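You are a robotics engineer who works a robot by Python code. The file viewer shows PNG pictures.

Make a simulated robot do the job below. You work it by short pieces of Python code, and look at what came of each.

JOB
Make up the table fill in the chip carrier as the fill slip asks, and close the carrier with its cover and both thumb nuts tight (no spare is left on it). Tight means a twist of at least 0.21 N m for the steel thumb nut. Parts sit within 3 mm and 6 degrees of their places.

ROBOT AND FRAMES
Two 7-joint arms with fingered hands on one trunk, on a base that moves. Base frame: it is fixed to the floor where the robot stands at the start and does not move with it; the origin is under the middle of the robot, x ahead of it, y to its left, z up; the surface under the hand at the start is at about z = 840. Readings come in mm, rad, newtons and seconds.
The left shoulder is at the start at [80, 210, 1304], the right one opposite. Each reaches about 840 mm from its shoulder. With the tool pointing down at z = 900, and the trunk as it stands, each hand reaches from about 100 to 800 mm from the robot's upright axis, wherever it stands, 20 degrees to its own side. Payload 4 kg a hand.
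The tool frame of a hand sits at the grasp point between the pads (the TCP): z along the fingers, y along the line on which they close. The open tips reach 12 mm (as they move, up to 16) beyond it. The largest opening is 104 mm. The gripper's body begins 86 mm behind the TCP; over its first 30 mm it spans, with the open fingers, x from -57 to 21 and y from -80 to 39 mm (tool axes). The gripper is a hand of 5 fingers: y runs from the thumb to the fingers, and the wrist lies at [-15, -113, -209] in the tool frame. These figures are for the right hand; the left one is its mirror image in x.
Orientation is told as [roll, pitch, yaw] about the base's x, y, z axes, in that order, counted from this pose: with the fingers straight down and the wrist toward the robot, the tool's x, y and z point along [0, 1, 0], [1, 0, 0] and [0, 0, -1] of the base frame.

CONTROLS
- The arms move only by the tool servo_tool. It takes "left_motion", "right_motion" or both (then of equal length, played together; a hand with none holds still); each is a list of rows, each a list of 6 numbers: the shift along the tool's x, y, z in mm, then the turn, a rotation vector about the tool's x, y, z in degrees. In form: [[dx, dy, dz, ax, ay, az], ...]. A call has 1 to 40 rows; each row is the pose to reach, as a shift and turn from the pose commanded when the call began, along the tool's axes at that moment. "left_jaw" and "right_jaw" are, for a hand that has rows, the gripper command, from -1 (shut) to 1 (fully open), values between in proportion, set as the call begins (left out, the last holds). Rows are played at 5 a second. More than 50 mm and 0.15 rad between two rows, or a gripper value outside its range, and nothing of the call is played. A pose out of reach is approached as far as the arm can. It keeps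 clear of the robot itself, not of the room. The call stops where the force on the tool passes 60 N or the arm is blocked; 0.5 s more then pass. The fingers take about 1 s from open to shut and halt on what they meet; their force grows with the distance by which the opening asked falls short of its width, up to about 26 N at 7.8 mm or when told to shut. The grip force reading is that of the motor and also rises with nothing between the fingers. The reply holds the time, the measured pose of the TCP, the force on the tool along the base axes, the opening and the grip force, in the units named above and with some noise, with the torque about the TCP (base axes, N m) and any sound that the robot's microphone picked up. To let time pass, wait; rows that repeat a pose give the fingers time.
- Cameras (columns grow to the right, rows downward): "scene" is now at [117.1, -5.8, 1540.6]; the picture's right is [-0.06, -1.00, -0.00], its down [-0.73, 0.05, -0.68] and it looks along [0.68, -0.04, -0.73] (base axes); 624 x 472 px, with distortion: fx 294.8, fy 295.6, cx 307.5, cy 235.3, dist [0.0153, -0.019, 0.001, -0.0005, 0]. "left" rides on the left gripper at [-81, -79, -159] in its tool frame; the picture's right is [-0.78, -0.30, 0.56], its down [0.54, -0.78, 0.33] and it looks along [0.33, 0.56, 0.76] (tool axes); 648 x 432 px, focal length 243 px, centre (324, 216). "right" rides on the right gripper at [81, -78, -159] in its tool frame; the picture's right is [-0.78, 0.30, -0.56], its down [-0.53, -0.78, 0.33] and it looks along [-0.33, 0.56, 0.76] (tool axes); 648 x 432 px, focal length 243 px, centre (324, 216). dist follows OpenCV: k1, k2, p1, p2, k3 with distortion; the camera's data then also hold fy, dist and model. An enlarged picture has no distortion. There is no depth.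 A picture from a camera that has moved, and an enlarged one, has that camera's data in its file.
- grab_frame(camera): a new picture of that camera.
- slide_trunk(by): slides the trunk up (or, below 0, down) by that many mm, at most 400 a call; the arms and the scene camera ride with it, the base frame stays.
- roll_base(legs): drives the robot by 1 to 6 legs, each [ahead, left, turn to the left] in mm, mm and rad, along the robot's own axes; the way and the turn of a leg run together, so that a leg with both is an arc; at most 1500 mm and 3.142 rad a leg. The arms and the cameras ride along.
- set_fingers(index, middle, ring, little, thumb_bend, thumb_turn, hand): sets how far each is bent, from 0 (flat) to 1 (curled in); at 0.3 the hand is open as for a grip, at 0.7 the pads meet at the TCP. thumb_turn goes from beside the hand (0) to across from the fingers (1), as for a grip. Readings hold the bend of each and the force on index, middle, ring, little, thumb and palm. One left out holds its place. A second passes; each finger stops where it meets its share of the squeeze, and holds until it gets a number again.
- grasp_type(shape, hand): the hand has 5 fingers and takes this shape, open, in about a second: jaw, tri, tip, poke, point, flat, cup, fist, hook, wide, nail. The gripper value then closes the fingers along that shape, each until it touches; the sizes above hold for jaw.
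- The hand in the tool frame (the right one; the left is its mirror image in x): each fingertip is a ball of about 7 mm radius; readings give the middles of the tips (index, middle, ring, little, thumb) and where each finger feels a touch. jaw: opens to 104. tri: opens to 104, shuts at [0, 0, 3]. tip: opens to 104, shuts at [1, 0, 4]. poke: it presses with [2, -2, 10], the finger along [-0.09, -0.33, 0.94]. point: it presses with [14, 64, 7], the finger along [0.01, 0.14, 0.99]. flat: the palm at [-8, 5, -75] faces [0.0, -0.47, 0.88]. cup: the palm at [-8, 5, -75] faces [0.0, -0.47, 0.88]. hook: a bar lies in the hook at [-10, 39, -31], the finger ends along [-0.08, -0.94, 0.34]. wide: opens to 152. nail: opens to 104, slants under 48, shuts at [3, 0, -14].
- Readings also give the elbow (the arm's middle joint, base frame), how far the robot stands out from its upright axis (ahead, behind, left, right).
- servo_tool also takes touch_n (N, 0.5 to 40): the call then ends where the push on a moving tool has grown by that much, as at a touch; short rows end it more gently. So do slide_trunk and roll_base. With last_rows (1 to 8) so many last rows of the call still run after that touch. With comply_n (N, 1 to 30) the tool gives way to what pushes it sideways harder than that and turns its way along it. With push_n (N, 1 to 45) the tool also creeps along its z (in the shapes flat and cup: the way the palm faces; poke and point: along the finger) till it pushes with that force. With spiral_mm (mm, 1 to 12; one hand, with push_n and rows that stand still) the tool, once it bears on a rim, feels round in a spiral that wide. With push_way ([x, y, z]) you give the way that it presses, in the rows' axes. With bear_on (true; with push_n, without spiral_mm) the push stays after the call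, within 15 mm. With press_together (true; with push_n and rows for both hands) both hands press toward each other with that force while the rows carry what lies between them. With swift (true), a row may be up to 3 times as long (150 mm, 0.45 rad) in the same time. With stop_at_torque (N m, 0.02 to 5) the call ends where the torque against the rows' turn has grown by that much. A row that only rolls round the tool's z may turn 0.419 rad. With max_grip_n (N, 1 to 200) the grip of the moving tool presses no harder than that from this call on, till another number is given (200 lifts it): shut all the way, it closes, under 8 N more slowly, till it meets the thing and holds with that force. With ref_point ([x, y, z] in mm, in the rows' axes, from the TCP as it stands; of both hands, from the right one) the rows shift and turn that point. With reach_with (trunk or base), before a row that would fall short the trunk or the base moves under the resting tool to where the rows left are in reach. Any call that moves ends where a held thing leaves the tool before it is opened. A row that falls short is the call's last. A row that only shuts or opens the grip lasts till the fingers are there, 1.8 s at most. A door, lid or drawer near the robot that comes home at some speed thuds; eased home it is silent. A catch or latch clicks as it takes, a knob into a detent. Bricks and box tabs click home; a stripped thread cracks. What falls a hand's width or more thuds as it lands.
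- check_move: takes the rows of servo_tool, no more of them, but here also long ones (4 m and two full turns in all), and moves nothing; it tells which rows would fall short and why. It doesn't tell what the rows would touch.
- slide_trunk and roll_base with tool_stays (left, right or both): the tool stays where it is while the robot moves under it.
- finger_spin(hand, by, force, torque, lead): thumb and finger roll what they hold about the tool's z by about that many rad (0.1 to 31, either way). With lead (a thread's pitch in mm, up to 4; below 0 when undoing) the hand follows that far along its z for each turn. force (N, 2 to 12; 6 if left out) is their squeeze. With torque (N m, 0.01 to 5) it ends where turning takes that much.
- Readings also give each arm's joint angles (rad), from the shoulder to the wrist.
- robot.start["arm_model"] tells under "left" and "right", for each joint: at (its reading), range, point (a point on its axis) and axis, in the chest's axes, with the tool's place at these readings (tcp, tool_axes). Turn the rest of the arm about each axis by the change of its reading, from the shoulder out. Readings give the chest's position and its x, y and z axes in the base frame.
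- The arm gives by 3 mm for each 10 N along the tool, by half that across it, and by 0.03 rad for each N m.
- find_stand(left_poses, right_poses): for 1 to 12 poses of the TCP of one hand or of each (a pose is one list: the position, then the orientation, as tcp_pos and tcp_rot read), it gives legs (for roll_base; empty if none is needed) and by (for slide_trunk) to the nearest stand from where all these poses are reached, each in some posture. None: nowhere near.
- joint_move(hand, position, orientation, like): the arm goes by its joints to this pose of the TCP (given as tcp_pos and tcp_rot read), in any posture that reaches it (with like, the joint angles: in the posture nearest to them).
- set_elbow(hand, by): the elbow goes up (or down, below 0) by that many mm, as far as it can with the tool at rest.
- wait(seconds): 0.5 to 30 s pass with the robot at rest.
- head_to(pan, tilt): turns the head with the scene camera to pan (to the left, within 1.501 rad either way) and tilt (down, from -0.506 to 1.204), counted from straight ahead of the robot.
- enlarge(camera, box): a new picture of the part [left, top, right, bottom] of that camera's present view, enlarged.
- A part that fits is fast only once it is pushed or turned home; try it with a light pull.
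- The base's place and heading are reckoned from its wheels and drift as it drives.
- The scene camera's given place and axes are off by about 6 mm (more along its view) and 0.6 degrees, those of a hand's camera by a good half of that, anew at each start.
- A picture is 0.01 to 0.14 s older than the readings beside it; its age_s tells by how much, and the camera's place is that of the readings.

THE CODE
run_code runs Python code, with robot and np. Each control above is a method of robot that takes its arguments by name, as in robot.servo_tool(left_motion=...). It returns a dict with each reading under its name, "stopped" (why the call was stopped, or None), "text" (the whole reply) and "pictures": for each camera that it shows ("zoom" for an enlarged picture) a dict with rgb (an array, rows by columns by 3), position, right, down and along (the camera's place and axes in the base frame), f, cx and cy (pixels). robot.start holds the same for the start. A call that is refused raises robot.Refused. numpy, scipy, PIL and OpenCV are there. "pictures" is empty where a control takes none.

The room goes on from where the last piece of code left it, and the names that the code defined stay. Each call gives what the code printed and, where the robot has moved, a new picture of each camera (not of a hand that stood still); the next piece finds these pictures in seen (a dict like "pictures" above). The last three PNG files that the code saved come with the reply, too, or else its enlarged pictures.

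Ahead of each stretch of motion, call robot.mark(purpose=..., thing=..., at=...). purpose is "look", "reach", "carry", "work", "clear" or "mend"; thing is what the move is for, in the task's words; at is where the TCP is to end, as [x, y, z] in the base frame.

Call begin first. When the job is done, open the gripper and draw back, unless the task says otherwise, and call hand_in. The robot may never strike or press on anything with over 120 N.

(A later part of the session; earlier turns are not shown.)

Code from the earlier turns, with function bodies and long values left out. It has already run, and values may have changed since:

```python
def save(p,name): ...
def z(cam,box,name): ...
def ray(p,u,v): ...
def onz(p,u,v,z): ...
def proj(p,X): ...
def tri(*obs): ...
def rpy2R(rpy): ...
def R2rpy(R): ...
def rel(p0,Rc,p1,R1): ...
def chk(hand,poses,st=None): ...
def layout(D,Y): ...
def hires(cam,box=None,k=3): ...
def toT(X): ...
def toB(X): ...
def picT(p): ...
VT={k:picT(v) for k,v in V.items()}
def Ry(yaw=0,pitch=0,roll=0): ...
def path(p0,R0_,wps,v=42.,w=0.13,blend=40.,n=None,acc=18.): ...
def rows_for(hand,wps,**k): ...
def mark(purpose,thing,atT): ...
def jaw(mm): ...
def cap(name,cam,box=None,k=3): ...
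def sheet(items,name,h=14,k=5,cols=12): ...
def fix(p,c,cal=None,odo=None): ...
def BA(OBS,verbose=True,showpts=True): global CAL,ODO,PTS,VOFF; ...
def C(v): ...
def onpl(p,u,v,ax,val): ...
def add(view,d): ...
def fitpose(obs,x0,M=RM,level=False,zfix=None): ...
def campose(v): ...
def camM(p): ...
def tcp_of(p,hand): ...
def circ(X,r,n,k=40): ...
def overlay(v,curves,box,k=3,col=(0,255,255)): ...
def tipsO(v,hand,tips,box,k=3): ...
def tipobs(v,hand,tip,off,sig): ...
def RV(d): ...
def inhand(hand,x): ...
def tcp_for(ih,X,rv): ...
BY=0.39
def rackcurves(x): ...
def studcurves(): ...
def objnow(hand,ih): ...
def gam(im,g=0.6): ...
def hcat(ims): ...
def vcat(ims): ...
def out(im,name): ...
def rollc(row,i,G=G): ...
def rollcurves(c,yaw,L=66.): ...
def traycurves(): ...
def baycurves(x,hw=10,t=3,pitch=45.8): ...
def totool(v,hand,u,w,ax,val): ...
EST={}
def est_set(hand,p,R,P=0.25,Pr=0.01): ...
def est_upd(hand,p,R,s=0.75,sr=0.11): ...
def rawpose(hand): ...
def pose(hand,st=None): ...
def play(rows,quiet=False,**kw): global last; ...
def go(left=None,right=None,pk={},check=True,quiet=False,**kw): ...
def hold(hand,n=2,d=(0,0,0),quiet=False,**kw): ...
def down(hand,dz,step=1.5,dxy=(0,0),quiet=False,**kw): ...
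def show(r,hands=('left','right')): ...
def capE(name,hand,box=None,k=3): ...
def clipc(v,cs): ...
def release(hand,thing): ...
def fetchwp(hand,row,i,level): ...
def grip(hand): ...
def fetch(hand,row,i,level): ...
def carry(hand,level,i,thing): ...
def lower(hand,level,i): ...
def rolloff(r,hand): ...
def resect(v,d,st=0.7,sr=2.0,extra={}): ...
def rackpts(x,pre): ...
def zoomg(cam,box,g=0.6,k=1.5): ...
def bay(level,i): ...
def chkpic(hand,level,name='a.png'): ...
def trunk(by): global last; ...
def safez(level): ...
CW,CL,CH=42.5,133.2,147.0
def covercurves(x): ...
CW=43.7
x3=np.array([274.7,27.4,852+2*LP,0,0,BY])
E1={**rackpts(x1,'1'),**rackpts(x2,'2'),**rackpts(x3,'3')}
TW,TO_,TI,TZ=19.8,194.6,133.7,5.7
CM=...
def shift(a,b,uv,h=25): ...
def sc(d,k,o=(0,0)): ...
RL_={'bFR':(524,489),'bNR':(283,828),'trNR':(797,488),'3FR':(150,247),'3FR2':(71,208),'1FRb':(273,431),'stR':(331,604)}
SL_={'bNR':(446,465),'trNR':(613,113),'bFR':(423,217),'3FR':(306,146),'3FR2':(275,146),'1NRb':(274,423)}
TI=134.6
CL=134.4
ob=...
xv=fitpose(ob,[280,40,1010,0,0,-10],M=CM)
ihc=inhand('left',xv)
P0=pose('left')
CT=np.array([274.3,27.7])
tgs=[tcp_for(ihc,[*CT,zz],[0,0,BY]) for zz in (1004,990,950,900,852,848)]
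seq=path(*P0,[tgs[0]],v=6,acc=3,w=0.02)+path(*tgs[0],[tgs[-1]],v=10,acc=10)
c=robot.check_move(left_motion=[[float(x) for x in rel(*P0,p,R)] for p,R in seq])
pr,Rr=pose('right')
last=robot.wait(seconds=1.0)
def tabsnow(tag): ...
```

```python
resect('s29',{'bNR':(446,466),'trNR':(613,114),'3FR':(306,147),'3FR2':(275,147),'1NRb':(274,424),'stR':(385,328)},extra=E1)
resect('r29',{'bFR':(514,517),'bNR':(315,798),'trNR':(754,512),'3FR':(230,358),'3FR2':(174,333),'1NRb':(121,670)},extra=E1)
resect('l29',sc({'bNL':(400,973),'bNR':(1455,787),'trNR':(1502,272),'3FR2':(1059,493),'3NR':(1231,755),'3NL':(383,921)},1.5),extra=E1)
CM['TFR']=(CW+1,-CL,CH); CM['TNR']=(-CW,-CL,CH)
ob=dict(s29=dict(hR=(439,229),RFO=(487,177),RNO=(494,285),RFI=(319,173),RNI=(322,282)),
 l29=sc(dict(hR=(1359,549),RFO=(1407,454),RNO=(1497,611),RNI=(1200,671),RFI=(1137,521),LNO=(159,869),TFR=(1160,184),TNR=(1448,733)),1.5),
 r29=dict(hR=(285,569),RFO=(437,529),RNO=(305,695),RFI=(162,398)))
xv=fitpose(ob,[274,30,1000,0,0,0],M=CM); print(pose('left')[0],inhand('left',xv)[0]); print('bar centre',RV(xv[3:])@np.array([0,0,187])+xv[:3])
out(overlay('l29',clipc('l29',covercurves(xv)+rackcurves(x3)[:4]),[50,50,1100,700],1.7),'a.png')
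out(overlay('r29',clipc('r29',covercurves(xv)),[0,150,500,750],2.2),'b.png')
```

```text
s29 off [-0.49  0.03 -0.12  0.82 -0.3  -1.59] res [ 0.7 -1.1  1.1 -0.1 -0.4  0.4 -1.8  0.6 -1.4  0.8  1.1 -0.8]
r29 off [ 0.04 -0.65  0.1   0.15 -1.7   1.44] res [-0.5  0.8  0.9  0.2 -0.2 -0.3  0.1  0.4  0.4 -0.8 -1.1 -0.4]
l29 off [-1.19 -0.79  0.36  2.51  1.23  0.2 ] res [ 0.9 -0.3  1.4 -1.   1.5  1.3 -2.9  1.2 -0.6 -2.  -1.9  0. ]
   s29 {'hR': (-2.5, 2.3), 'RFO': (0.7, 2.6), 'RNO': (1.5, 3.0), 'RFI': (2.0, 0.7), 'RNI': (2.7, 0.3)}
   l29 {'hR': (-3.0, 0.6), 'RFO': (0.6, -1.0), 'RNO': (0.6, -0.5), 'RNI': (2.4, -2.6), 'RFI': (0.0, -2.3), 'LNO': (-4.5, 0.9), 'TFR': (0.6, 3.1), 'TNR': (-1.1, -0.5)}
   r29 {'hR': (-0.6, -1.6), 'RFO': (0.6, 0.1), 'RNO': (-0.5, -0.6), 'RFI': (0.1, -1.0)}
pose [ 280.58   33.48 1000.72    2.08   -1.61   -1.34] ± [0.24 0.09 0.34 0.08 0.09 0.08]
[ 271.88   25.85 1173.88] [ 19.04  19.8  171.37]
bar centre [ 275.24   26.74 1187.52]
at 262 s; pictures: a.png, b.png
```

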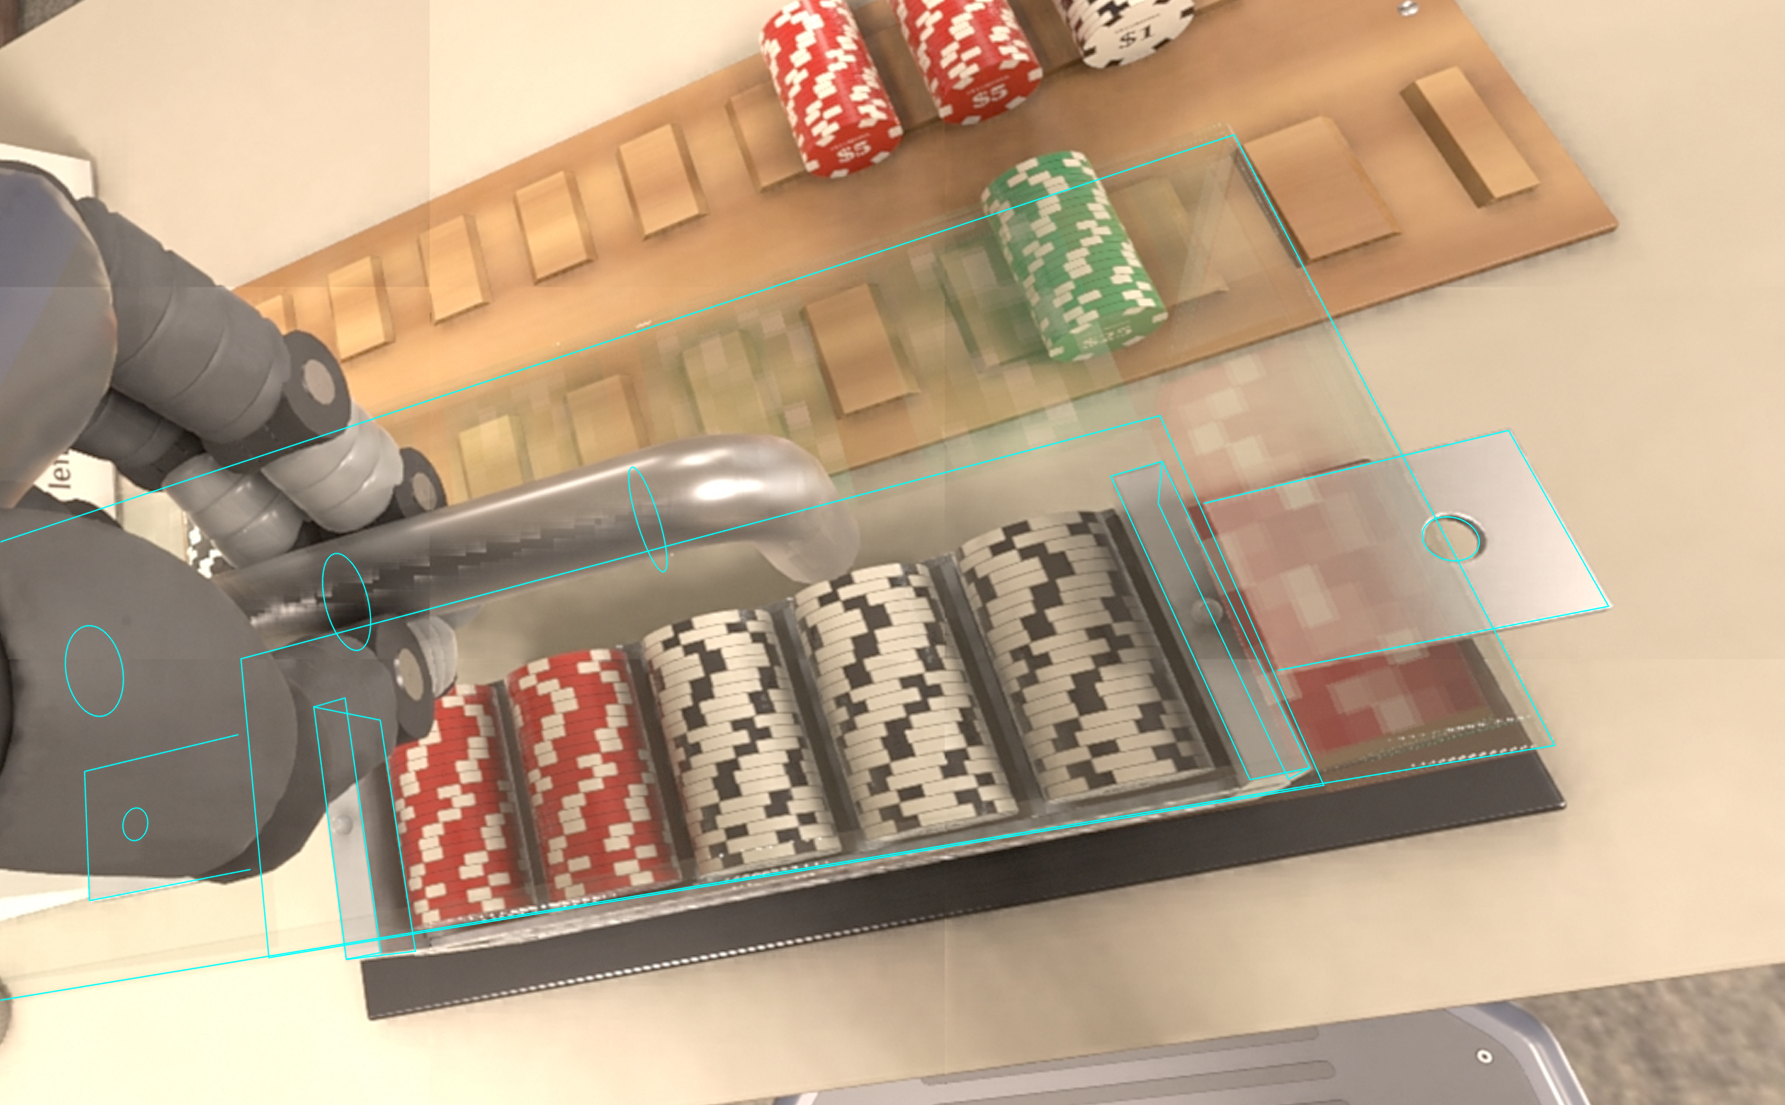

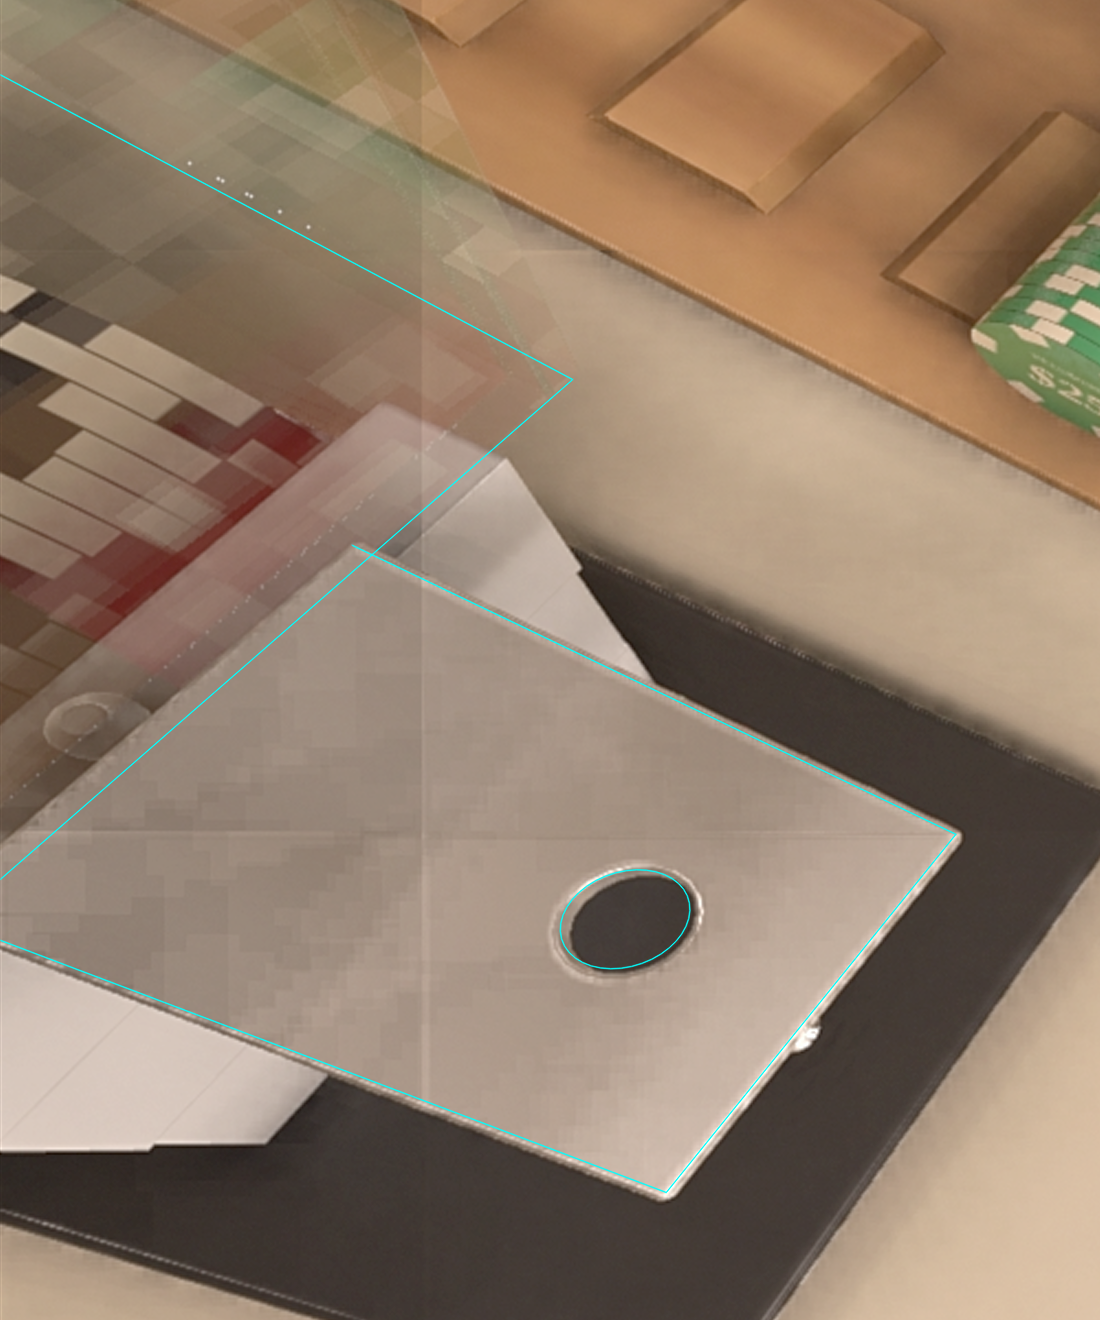

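```python
import inspect
tabsnow('40')
print(last['text'][:1800])
print(pose('left')[0],R2rpy(pose('left')[1]))
```

```text
clock: 262.5
left_tcp_pos: [588.2, 39.1, 1173.7]
left_tcp_rot: [-0.077, 0.056, 0.128]
left_wrist_force: [-0.5, -0.4, -7.2]
left_mean force: [0.01, 0.2, -7.16]
left_ft_torque: [-0.02, 0.04, 0.01]
left_opening: 0.0
left_grip_force: 26.4
left_shape: tri
left_bend: [0.71, 0.73, 1.0, 1.0, 0.72, 1.0]
left_finger forces: [7.6, 1.2, 0.0, 0.0, 30.6, 0.0]
left_fingertips: [[-8.5, 3.2, 2.8], [10.2, -1.3, -1.0], [24.5, -4.0, -66.2], [36.5, -5.3, -71.4], [-0.3, -2.8, 1.3]]
left_touch: [[-9.1, 8.6, -11.6], [9.1, 10.4, -12.4], -, -, [1.6, -2.1, -3.5]]
left_joint angles: [-1.861, 0.637, 0.831, 2.361, -1.185, -2.011, 0.307]
left_elbow: [335.2, 82.9, 1128.5]
right_tcp_pos: [642.2, -247.4, 1072.9]
right_tcp_rot: [0.002, -0.001, -0.065]
right_wrist_force: [0.3, 0.3, -1.0]
right_mean force: [0.15, -0.26, -0.83]
right_ft_torque: [0.03, -0.01, -0.03]
right_opening: 24.8
right_grip_force: 10.7
right_shape: tip
right_bend: [0.61, 1.0, 1.0, 1.0, 0.59, 1.0]
right_finger forces: [9.1, 0.0, 0.1, 0.0, 9.1, 0.0]
right_fingertips: [[0.1, 18.2, 4.0], [-8.1, -2.4, -59.0], [-25.3, -5.2, -65.5], [-36.5, -6.5, -71.6], [0.1, -21.0, 3.1]]
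right_touch: [[-0.3, 14.3, 3.3], -, -, -, [-1.6, -15.5, 3.4]]
right_joint angles: [0.496, -0.147, -0.106, 2.374, 0.222, -1.618, -0.318]
right_elbow: [323.6, -152.8, 1082.5]
trunk travel left (down, up): [-749.0, 91.0]
robot x, y, heading: [314.0, 32.5, -0.073]
stands out: [390.0, 270.0, 295.0, 317.0]
chest position: [316.3, 29.5, 1375.7]
chest axes: [[0.9976, -0.0698, -0.0014], [0.0698, 0.9976, 0.0007], [0.0013, -0.0008, 1.0]]
head pan, tilt: [0.0, 1.15]
[ 271.88   25.85 1173.88] [-0.08  0.06  0.2 ]
at 262 s; pictures: a.png, b.png, c.png
```

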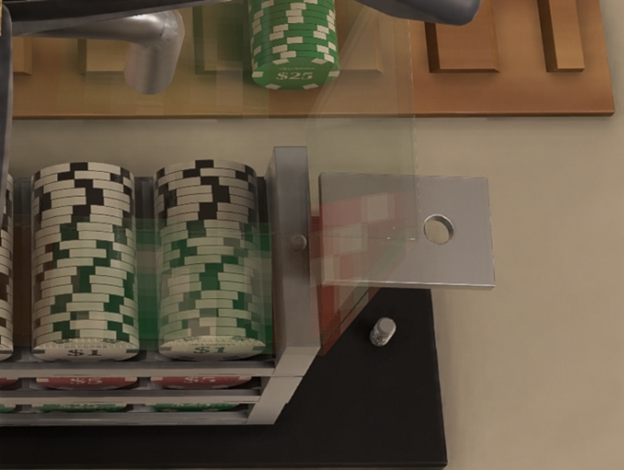

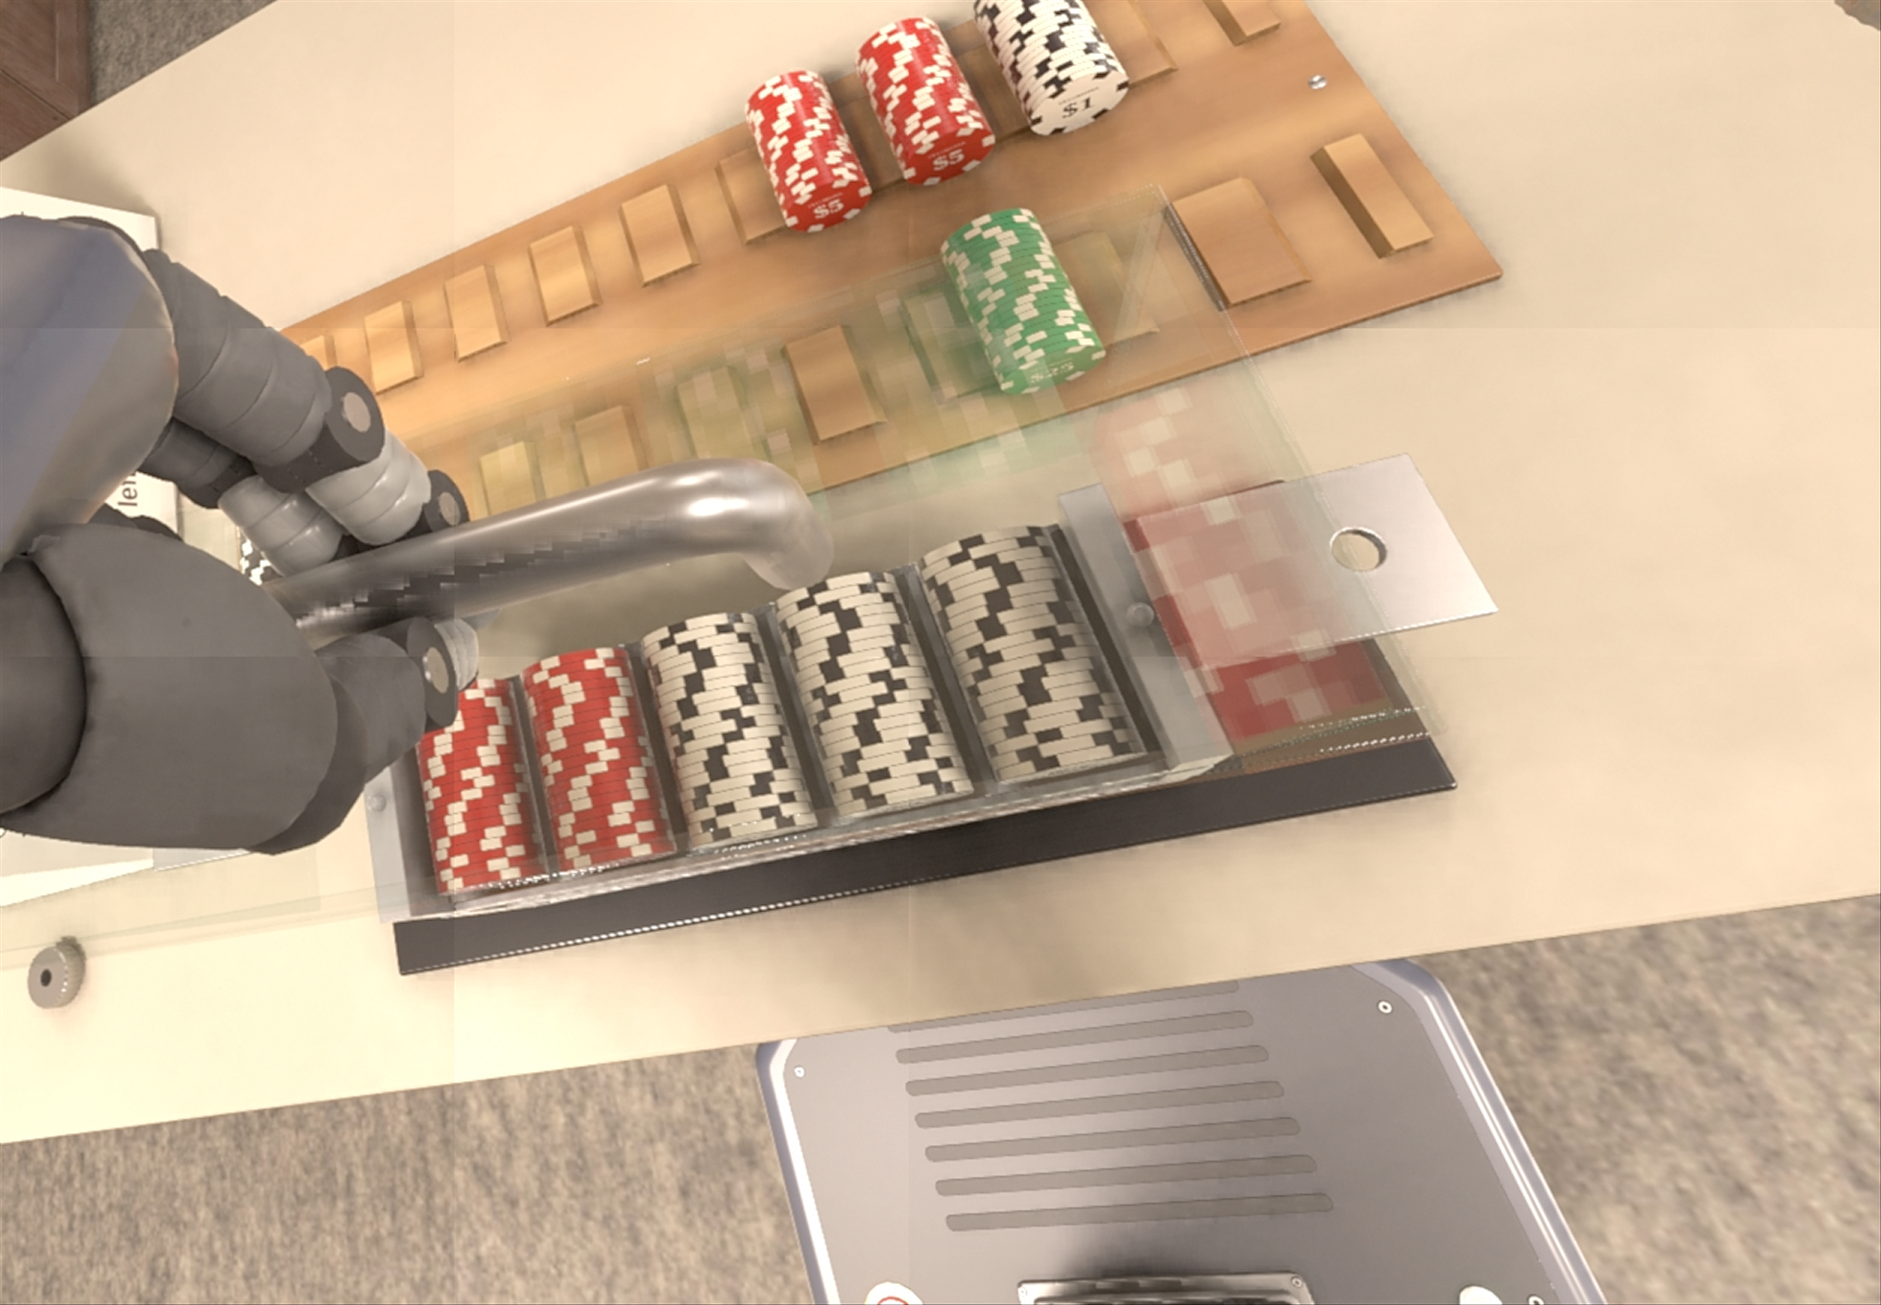

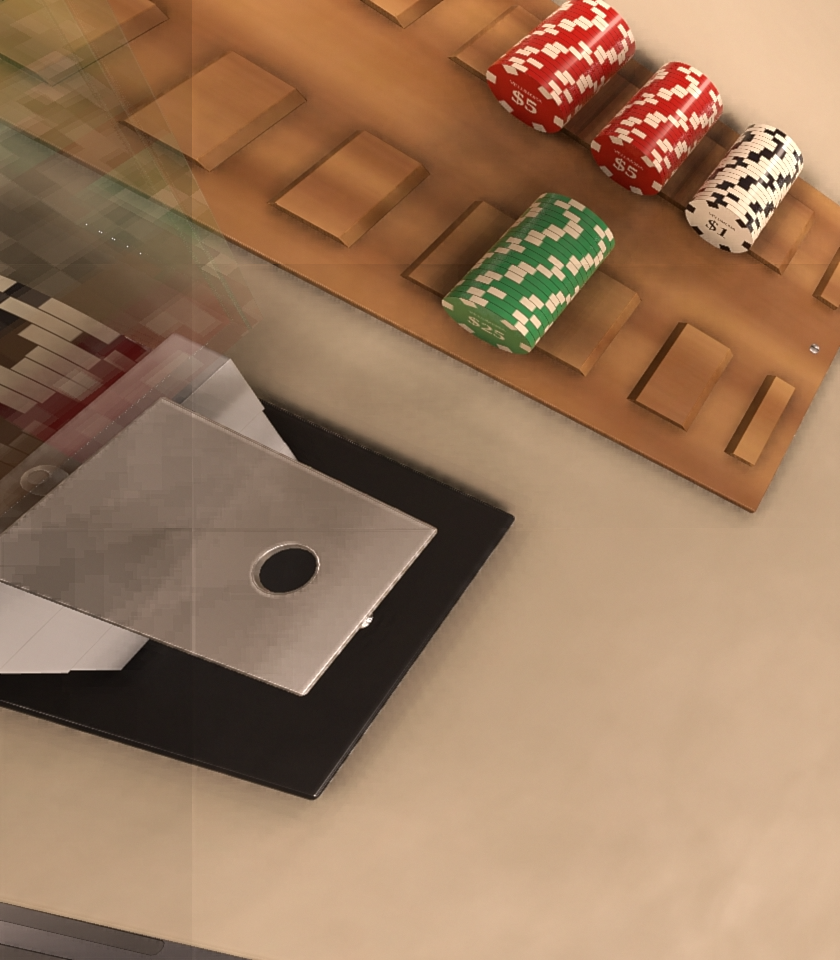

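```python
ihc=inhand('left',xv)
p0,R0_=pose('left')
def predicted(t):
    x=xv.copy(); bar=xv[:3]+RV(xv[3:])@[0,0,187]
    x[3:]=xv[3:]+np.array([0.45,-0.35,-0.35])*t
    x[:3]=bar-RV(x[3:])@[0,0,187]
    return x
for t in (0,1.0,1.5):
    xp=predicted(t); ih=inhand('left',xp)
    for z in (1000,985,975,960):
        p,R=tcp_for(ih,[*CT,z],[0,0,BY])
        rows=[[float(x) for x in rel(p0,R0_,a,b)] for a,b in path(p0,R0_,[(p,R)])]
        c=robot.check_move(left_motion=rows)
        print(t,z,xp.round(1),p.round(1),np.degrees(R2rpy(R)).round(1),len(rows),c['text'][:300].replace('\n',' | '))
print(robot.start['arm_model']['left'])
```

```text
0 1000 [ 280.6   33.5 1000.7    2.1   -1.6   -1.3] [ 270.6   26.2 1173.5] [-6.1  5.2 12.9] 2 every row is in reach | left fingertips at the last pose, as now bent (base frame): [[590.0, 33.0, 1171.0], [583.0, 50.0, 1173.0], [582.0, 72.0, 1236.0], [579.0, 85.0, 1240.0], [582.0, 40.0, 1172.0]]
0 985 [ 280.6   33.5 1000.7    2.1   -1.6   -1.3] [ 270.6   26.2 1158.5] [-6.1  5.2 12.9] 2 left hand would fall short: row 1, 2 (row 1: joint 1, 6 at its end (1 is at the shoulder); short by 10.0 mm and 0.035 rad; another posture of the arm reaches the last pose; with reach_with the robot looks for a place from which the rows are in reach) | left fingertips at the last pose, as now bent (ba
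0 975 [ 280.6   33.5 1000.7    2.1   -1.6   -1.3] [ 270.6   26.2 1148.5] [-6.1  5.2 12.9] 3 left hand would fall short: row 1, 2, 3 (row 1: joint 1, 6 at its end (1 is at the shoulder); short by 8.0 mm and 0.017 rad; another posture of the arm reaches the last pose; with reach_with the robot looks for a place from which the rows are in reach) | left fingertips at the last pose, as now bent (
0 960 [ 280.6   33.5 1000.7    2.1   -1.6   -1.3] [ 270.6   26.2 1133.5] [-6.1  5.2 12.9] 3 left hand would fall short: row 1, 2, 3 (row 1: joint 1, 6 at its end (1 is at the shoulder); short by 12.0 mm and 0.017 rad; another posture of the arm reaches the last pose; with reach_with the robot looks for a place from which the rows are in reach) | left fingertips at the last pose, as now bent 
1.0 1000 [ 281.8   34.9 1000.8    2.5   -2.    -1.7] [ 270.5   26.1 1173.5] [-6.5  5.7 13.3] 2 every row is in reach | left fingertips at the last pose, as now bent (base frame): [[590.0, 33.0, 1171.0], [582.0, 50.0, 1173.0], [582.0, 73.0, 1236.0], [579.0, 85.0, 1240.0], [582.0, 40.0, 1172.0]]
1.0 985 [ 281.8   34.9 1000.8    2.5   -2.    -1.7] [ 270.5   26.1 1158.5] [-6.5  5.7 13.3] 2 left hand would fall short: row 1, 2 (row 1: joint 1, 6 at its end (1 is at the shoulder); short by 10.0 mm and 0.035 rad; another posture of the arm reaches the last pose; with reach_with the robot looks for a place from which the rows are in reach) | left fingertips at the last pose, as now bent (ba
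1.0 975 [ 281.8   34.9 1000.8    2.5   -2.    -1.7] [ 270.5   26.1 1148.5] [-6.5  5.7 13.3] 3 left hand would fall short: row 1, 2, 3 (row 1: joint 1, 6 at its end (1 is at the shoulder); short by 8.0 mm and 0.017 rad; another posture of the arm reaches the last pose; with reach_with the robot looks for a place from which the rows are in reach) | left fingertips at the last pose, as now bent (
1.0 960 [ 281.8   34.9 1000.8    2.5   -2.    -1.7] [ 270.5   26.1 1133.5] [-6.5  5.7 13.3] 3 left hand would fall short: row 1, 2, 3 (row 1: joint 1, 6 at its end (1 is at the shoulder); short by 12.0 mm and 0.017 rad; another posture of the arm reaches the last pose; with reach_with the robot looks for a place from which the rows are in reach) | left fingertips at the last pose, as now bent 
1.5 1000 [ 282.4   35.6 1000.9    2.8   -2.1   -1.9] [ 270.5   26.  1173.6] [-6.7  5.9 13.4] 3 every row is in reach | left fingertips at the last pose, as now bent (base frame): [[590.0, 33.0, 1171.0], [582.0, 50.0, 1173.0], [582.0, 73.0, 1236.0], [579.0, 85.0, 1240.0], [582.0, 40.0, 1172.0]]
1.5 985 [ 282.4   35.6 1000.9    2.8   -2.1   -1.9] [ 270.5   26.  1158.6] [-6.7  5.9 13.4] 3 left hand would fall short: row 1, 2, 3 (row 1: joint 1, 6 at its end (1 is at the shoulder); short by 6.0 mm and 0.017 rad; another posture of the arm reaches the last pose; with reach_with the robot looks for a place from which the rows are in reach) | left fingertips at the last pose, as now bent (
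1.5 975 [ 282.4   35.6 1000.9    2.8   -2.1   -1.9] [ 270.5   26.  1148.6] [-6.7  5.9 13.4] 3 left hand would fall short: row 1, 2, 3 (row 1: joint 1, 6 at its end (1 is at the shoulder); short by 8.0 mm and 0.017 rad; another posture of the arm reaches the last pose; with reach_with the robot looks for a place from which the rows are in reach) | left fingertips at the last pose, as now bent (
1.5 960 [ 282.4   35.6 1000.9    2.8   -2.1   -1.9] [ 270.5   26.  1133.6] [-6.7  5.9 13.4] 3 left hand would fall short: row 1, 2, 3 (row 1: joint 1, 6 at its end (1 is at the shoulder); short by 12.0 mm and 0.017 rad; another posture of the arm reaches the last pose; with reach_with the robot looks for a place from which the rows are in reach) | left fingertips at the last pose, as now bent 
{'at': [-0.07103, 0.50597, -0.05044, 2.00207, -0.05201, -1.86419, 0.09146], 'range': [[-1.8675, 1.8675], [-1.15192, 2.16421], [-2.56563, 2.56563], [0.03491, 2.56563], [-2.86234, 2.86234], [-2.00713, 2.00713], [-3.00197, 3.00197]], 'point': [[76.8, 210.4, 70.2], [76.9, 210.4, 0.2], [120.6, 207.3, -78.4], [205.2, 202.2, -271.6], [245.3, 195.4, -182.3], [364.5, 177.6, -17.7], [406.8, 177.6, -73.5]], 'axis': [[-0.0024, 0.0003, 1.0], [-0.071, -0.9975, 0.0001], [-0.4855, 0.0347, 0.8736], [-0.1148, -0.9931, -0.0244], [-0.5843, 0.0874, -0.8068], [-0.0729, -0.9958, -0.0551], [-0.6047, 0.0002, 0.7965]], 'slides': [False, False, False, False, False, False, False], 'tcp': [478.7, 162.5, -226.5], 'tool_axes': [[0.0001, 1.0, -0.0002], [1.0, -0.0001, 0.0036], [0.0036, -0.0002, -1.0]]}
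at 262 s; pictures: scene
```

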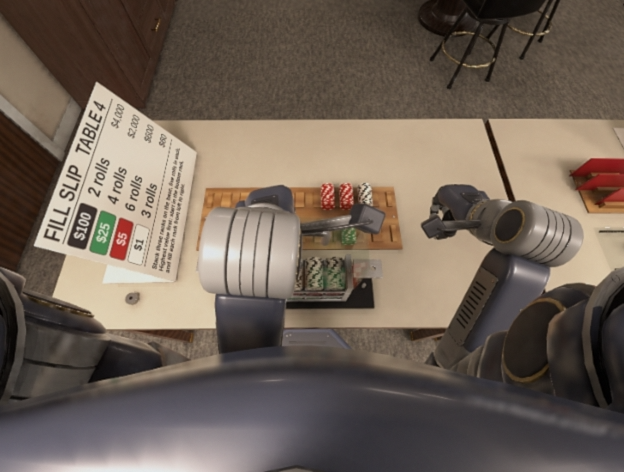

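```python
xp=predicted(1.7); ih=inhand('left',xp)
p,R=tcp_for(ih,[*CT,999.0],[0,0,BY])
rows=[[float(x) for x in rel(p0,R0_,a,b)] for a,b in path(p0,R0_,[(p,R)])]
c=robot.check_move(left_motion=rows); print(c['text'][:200])
if 'every row is in reach' not in c['text']:
    p,R=tcp_for(ih,[*CT,1000.5],[0,0,BY])
    rows=[[float(x) for x in rel(p0,R0_,a,b)] for a,b in path(p0,R0_,[(p,R)])]
    c=robot.check_move(left_motion=rows); print(c['text'][:200])
assert 'every row is in reach' in c['text']
def trunk2(by,**kw):
    global last
    z0={h:pose(h)[0].copy() for h in ('left','right')} if False else {h:EST[h]['p'].copy() for h in ('left','right')}
    cz=last['chest position'][2]
    last=robot.slide_trunk(by=by,**kw)
    d=by if not last['stopped'] else last['chest position'][2]-cz
    for h in ('left','right'):
        e=EST[h]; e['p']=e['p']+[0,0,d]; e['P']=e['P']+np.array([0.5,0.5,4 if not last['stopped'] else 100]); e['Pr']=e['Pr']+0.01; est_upd(h,*pose(h,last),s=1.1,sr=0.15)
    show(last); print(last['chest position'], last['stopped'])
mark('carry','cover',[p[0],p[1],p[2]-148])
play({'left':rows})
trunk2(-110,touch_n=4)
print(last['text'][:900])
tabsnow('41')
```

```text
every row is in reach
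left fingertips at the last pose, as now bent (base frame): [[590.0, 33.0, 1170.0], [582.0, 50.0, 1172.0], [582.0, 73.0, 1235.0], [579.0, 85.0, 1238.0], [582.0, 40.0, 1171.0]]
t=263.5 
  left T [ 272.    24.8 1171.8] rpy [-6.42  5.79 13.64] F [1.2, 0.1, -7.7] M [0.01, 0.02, -0.04] open 0.0 ff [15.3, 1.2, 0.0, 31.6, 0.0] elb [  12.   43. 1134.]
   touch [[-6.2, 3.9, -3.8], [8.2, 11.2, -12.1], None, None, [2.6, -2.3, -4.6]]
t=268.0 STOP: the force on the tool changed by as much as was asked; the commanded pose is now the measured one
  left T [ 271.9   25.9 1113.6] rpy [-6.42  5.79 13.64] F [-0.5, -0.2, -7.0] M [0.01, 0.02, 0.04] open 0.0 ff [10.0, 1.4, 0.0, 32.7, 0.0] elb [  16.   39. 1074.]
   touch [[-8.6, 6.7, -12.2], [8.6, 11.1, -11.9], None, None, [1.2, -3.0, -4.4]]
  right T [ 345.2 -257.9 1010.6] rpy [ 0.11 -0.06  0.06] F [-0.2, 0.7, -0.1] M [-0.02, -0.02, -0.02] open 23.8 ff [8.9, 0.1, 0.1, 8.9, 0.1] elb [  23. -183. 1020.]
   touch [[-0.4, 14.4, 3.5], None, None, None, [0.5, -15.6, 3.4]]
[316.0, 29.9, 1314.1] the force on the tool changed by as much as was asked; the commanded pose is now the measured one
clock: 268.0
left_tcp_pos: [587.0, 40.4, 1113.6]
left_tcp_rot: [-0.112, 0.101, 0.172]
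left_wrist_force: [-0.5, -0.2, -7.0]
left_ft_torque: [0.01, 0.02, 0.04]
left_opening: 0.0
left_grip_force: 25.8
left_shape: tri
left_bend: [0.71, 0.73, 1.0, 1.0, 0.71, 1.0]
left_finger forces: [10.0, 1.4, 0.0, 0.0, 32.7, 0.0]
left_fingertips: [[-8.1, 3.5, 2.7], [10.2, -1.3, -1.0], [24.5, -4.0, -66.2], [36.5, -5.3, -71.4], [-0.3, -2.8, 1.3]]
left_touch: [[-8.6, 6.7, -12.2], [8.6, 11.1, -11.9], -, -, [1.2, -3.0, -4.4]]
left_joint angles: [-1.855, 0.689, 0.873, 2.368, -1.19, -2.012, 0.307]
left_elbow: [332.7, 70.4, 1074.3]
right_tcp_pos: [641.4, -247.6, 1010.6]
right_tcp_rot: [0.002, -0.001, -0.065]
right_wrist_force: [-0.2, 0.7, -0.1]
right_ft_torque: [-0.02, -0.02, -0.02]
right_opening: 23.8
right_grip_force: 9.4
right_shape: tip
right_bend: [0.61, 1.0, 1.0, 1.0, 0.6, 1.0]
right_finger forces: [8.9, 0.1,
at 268 s; pictures: scene, right, left, a.png, b.png, c.png
```

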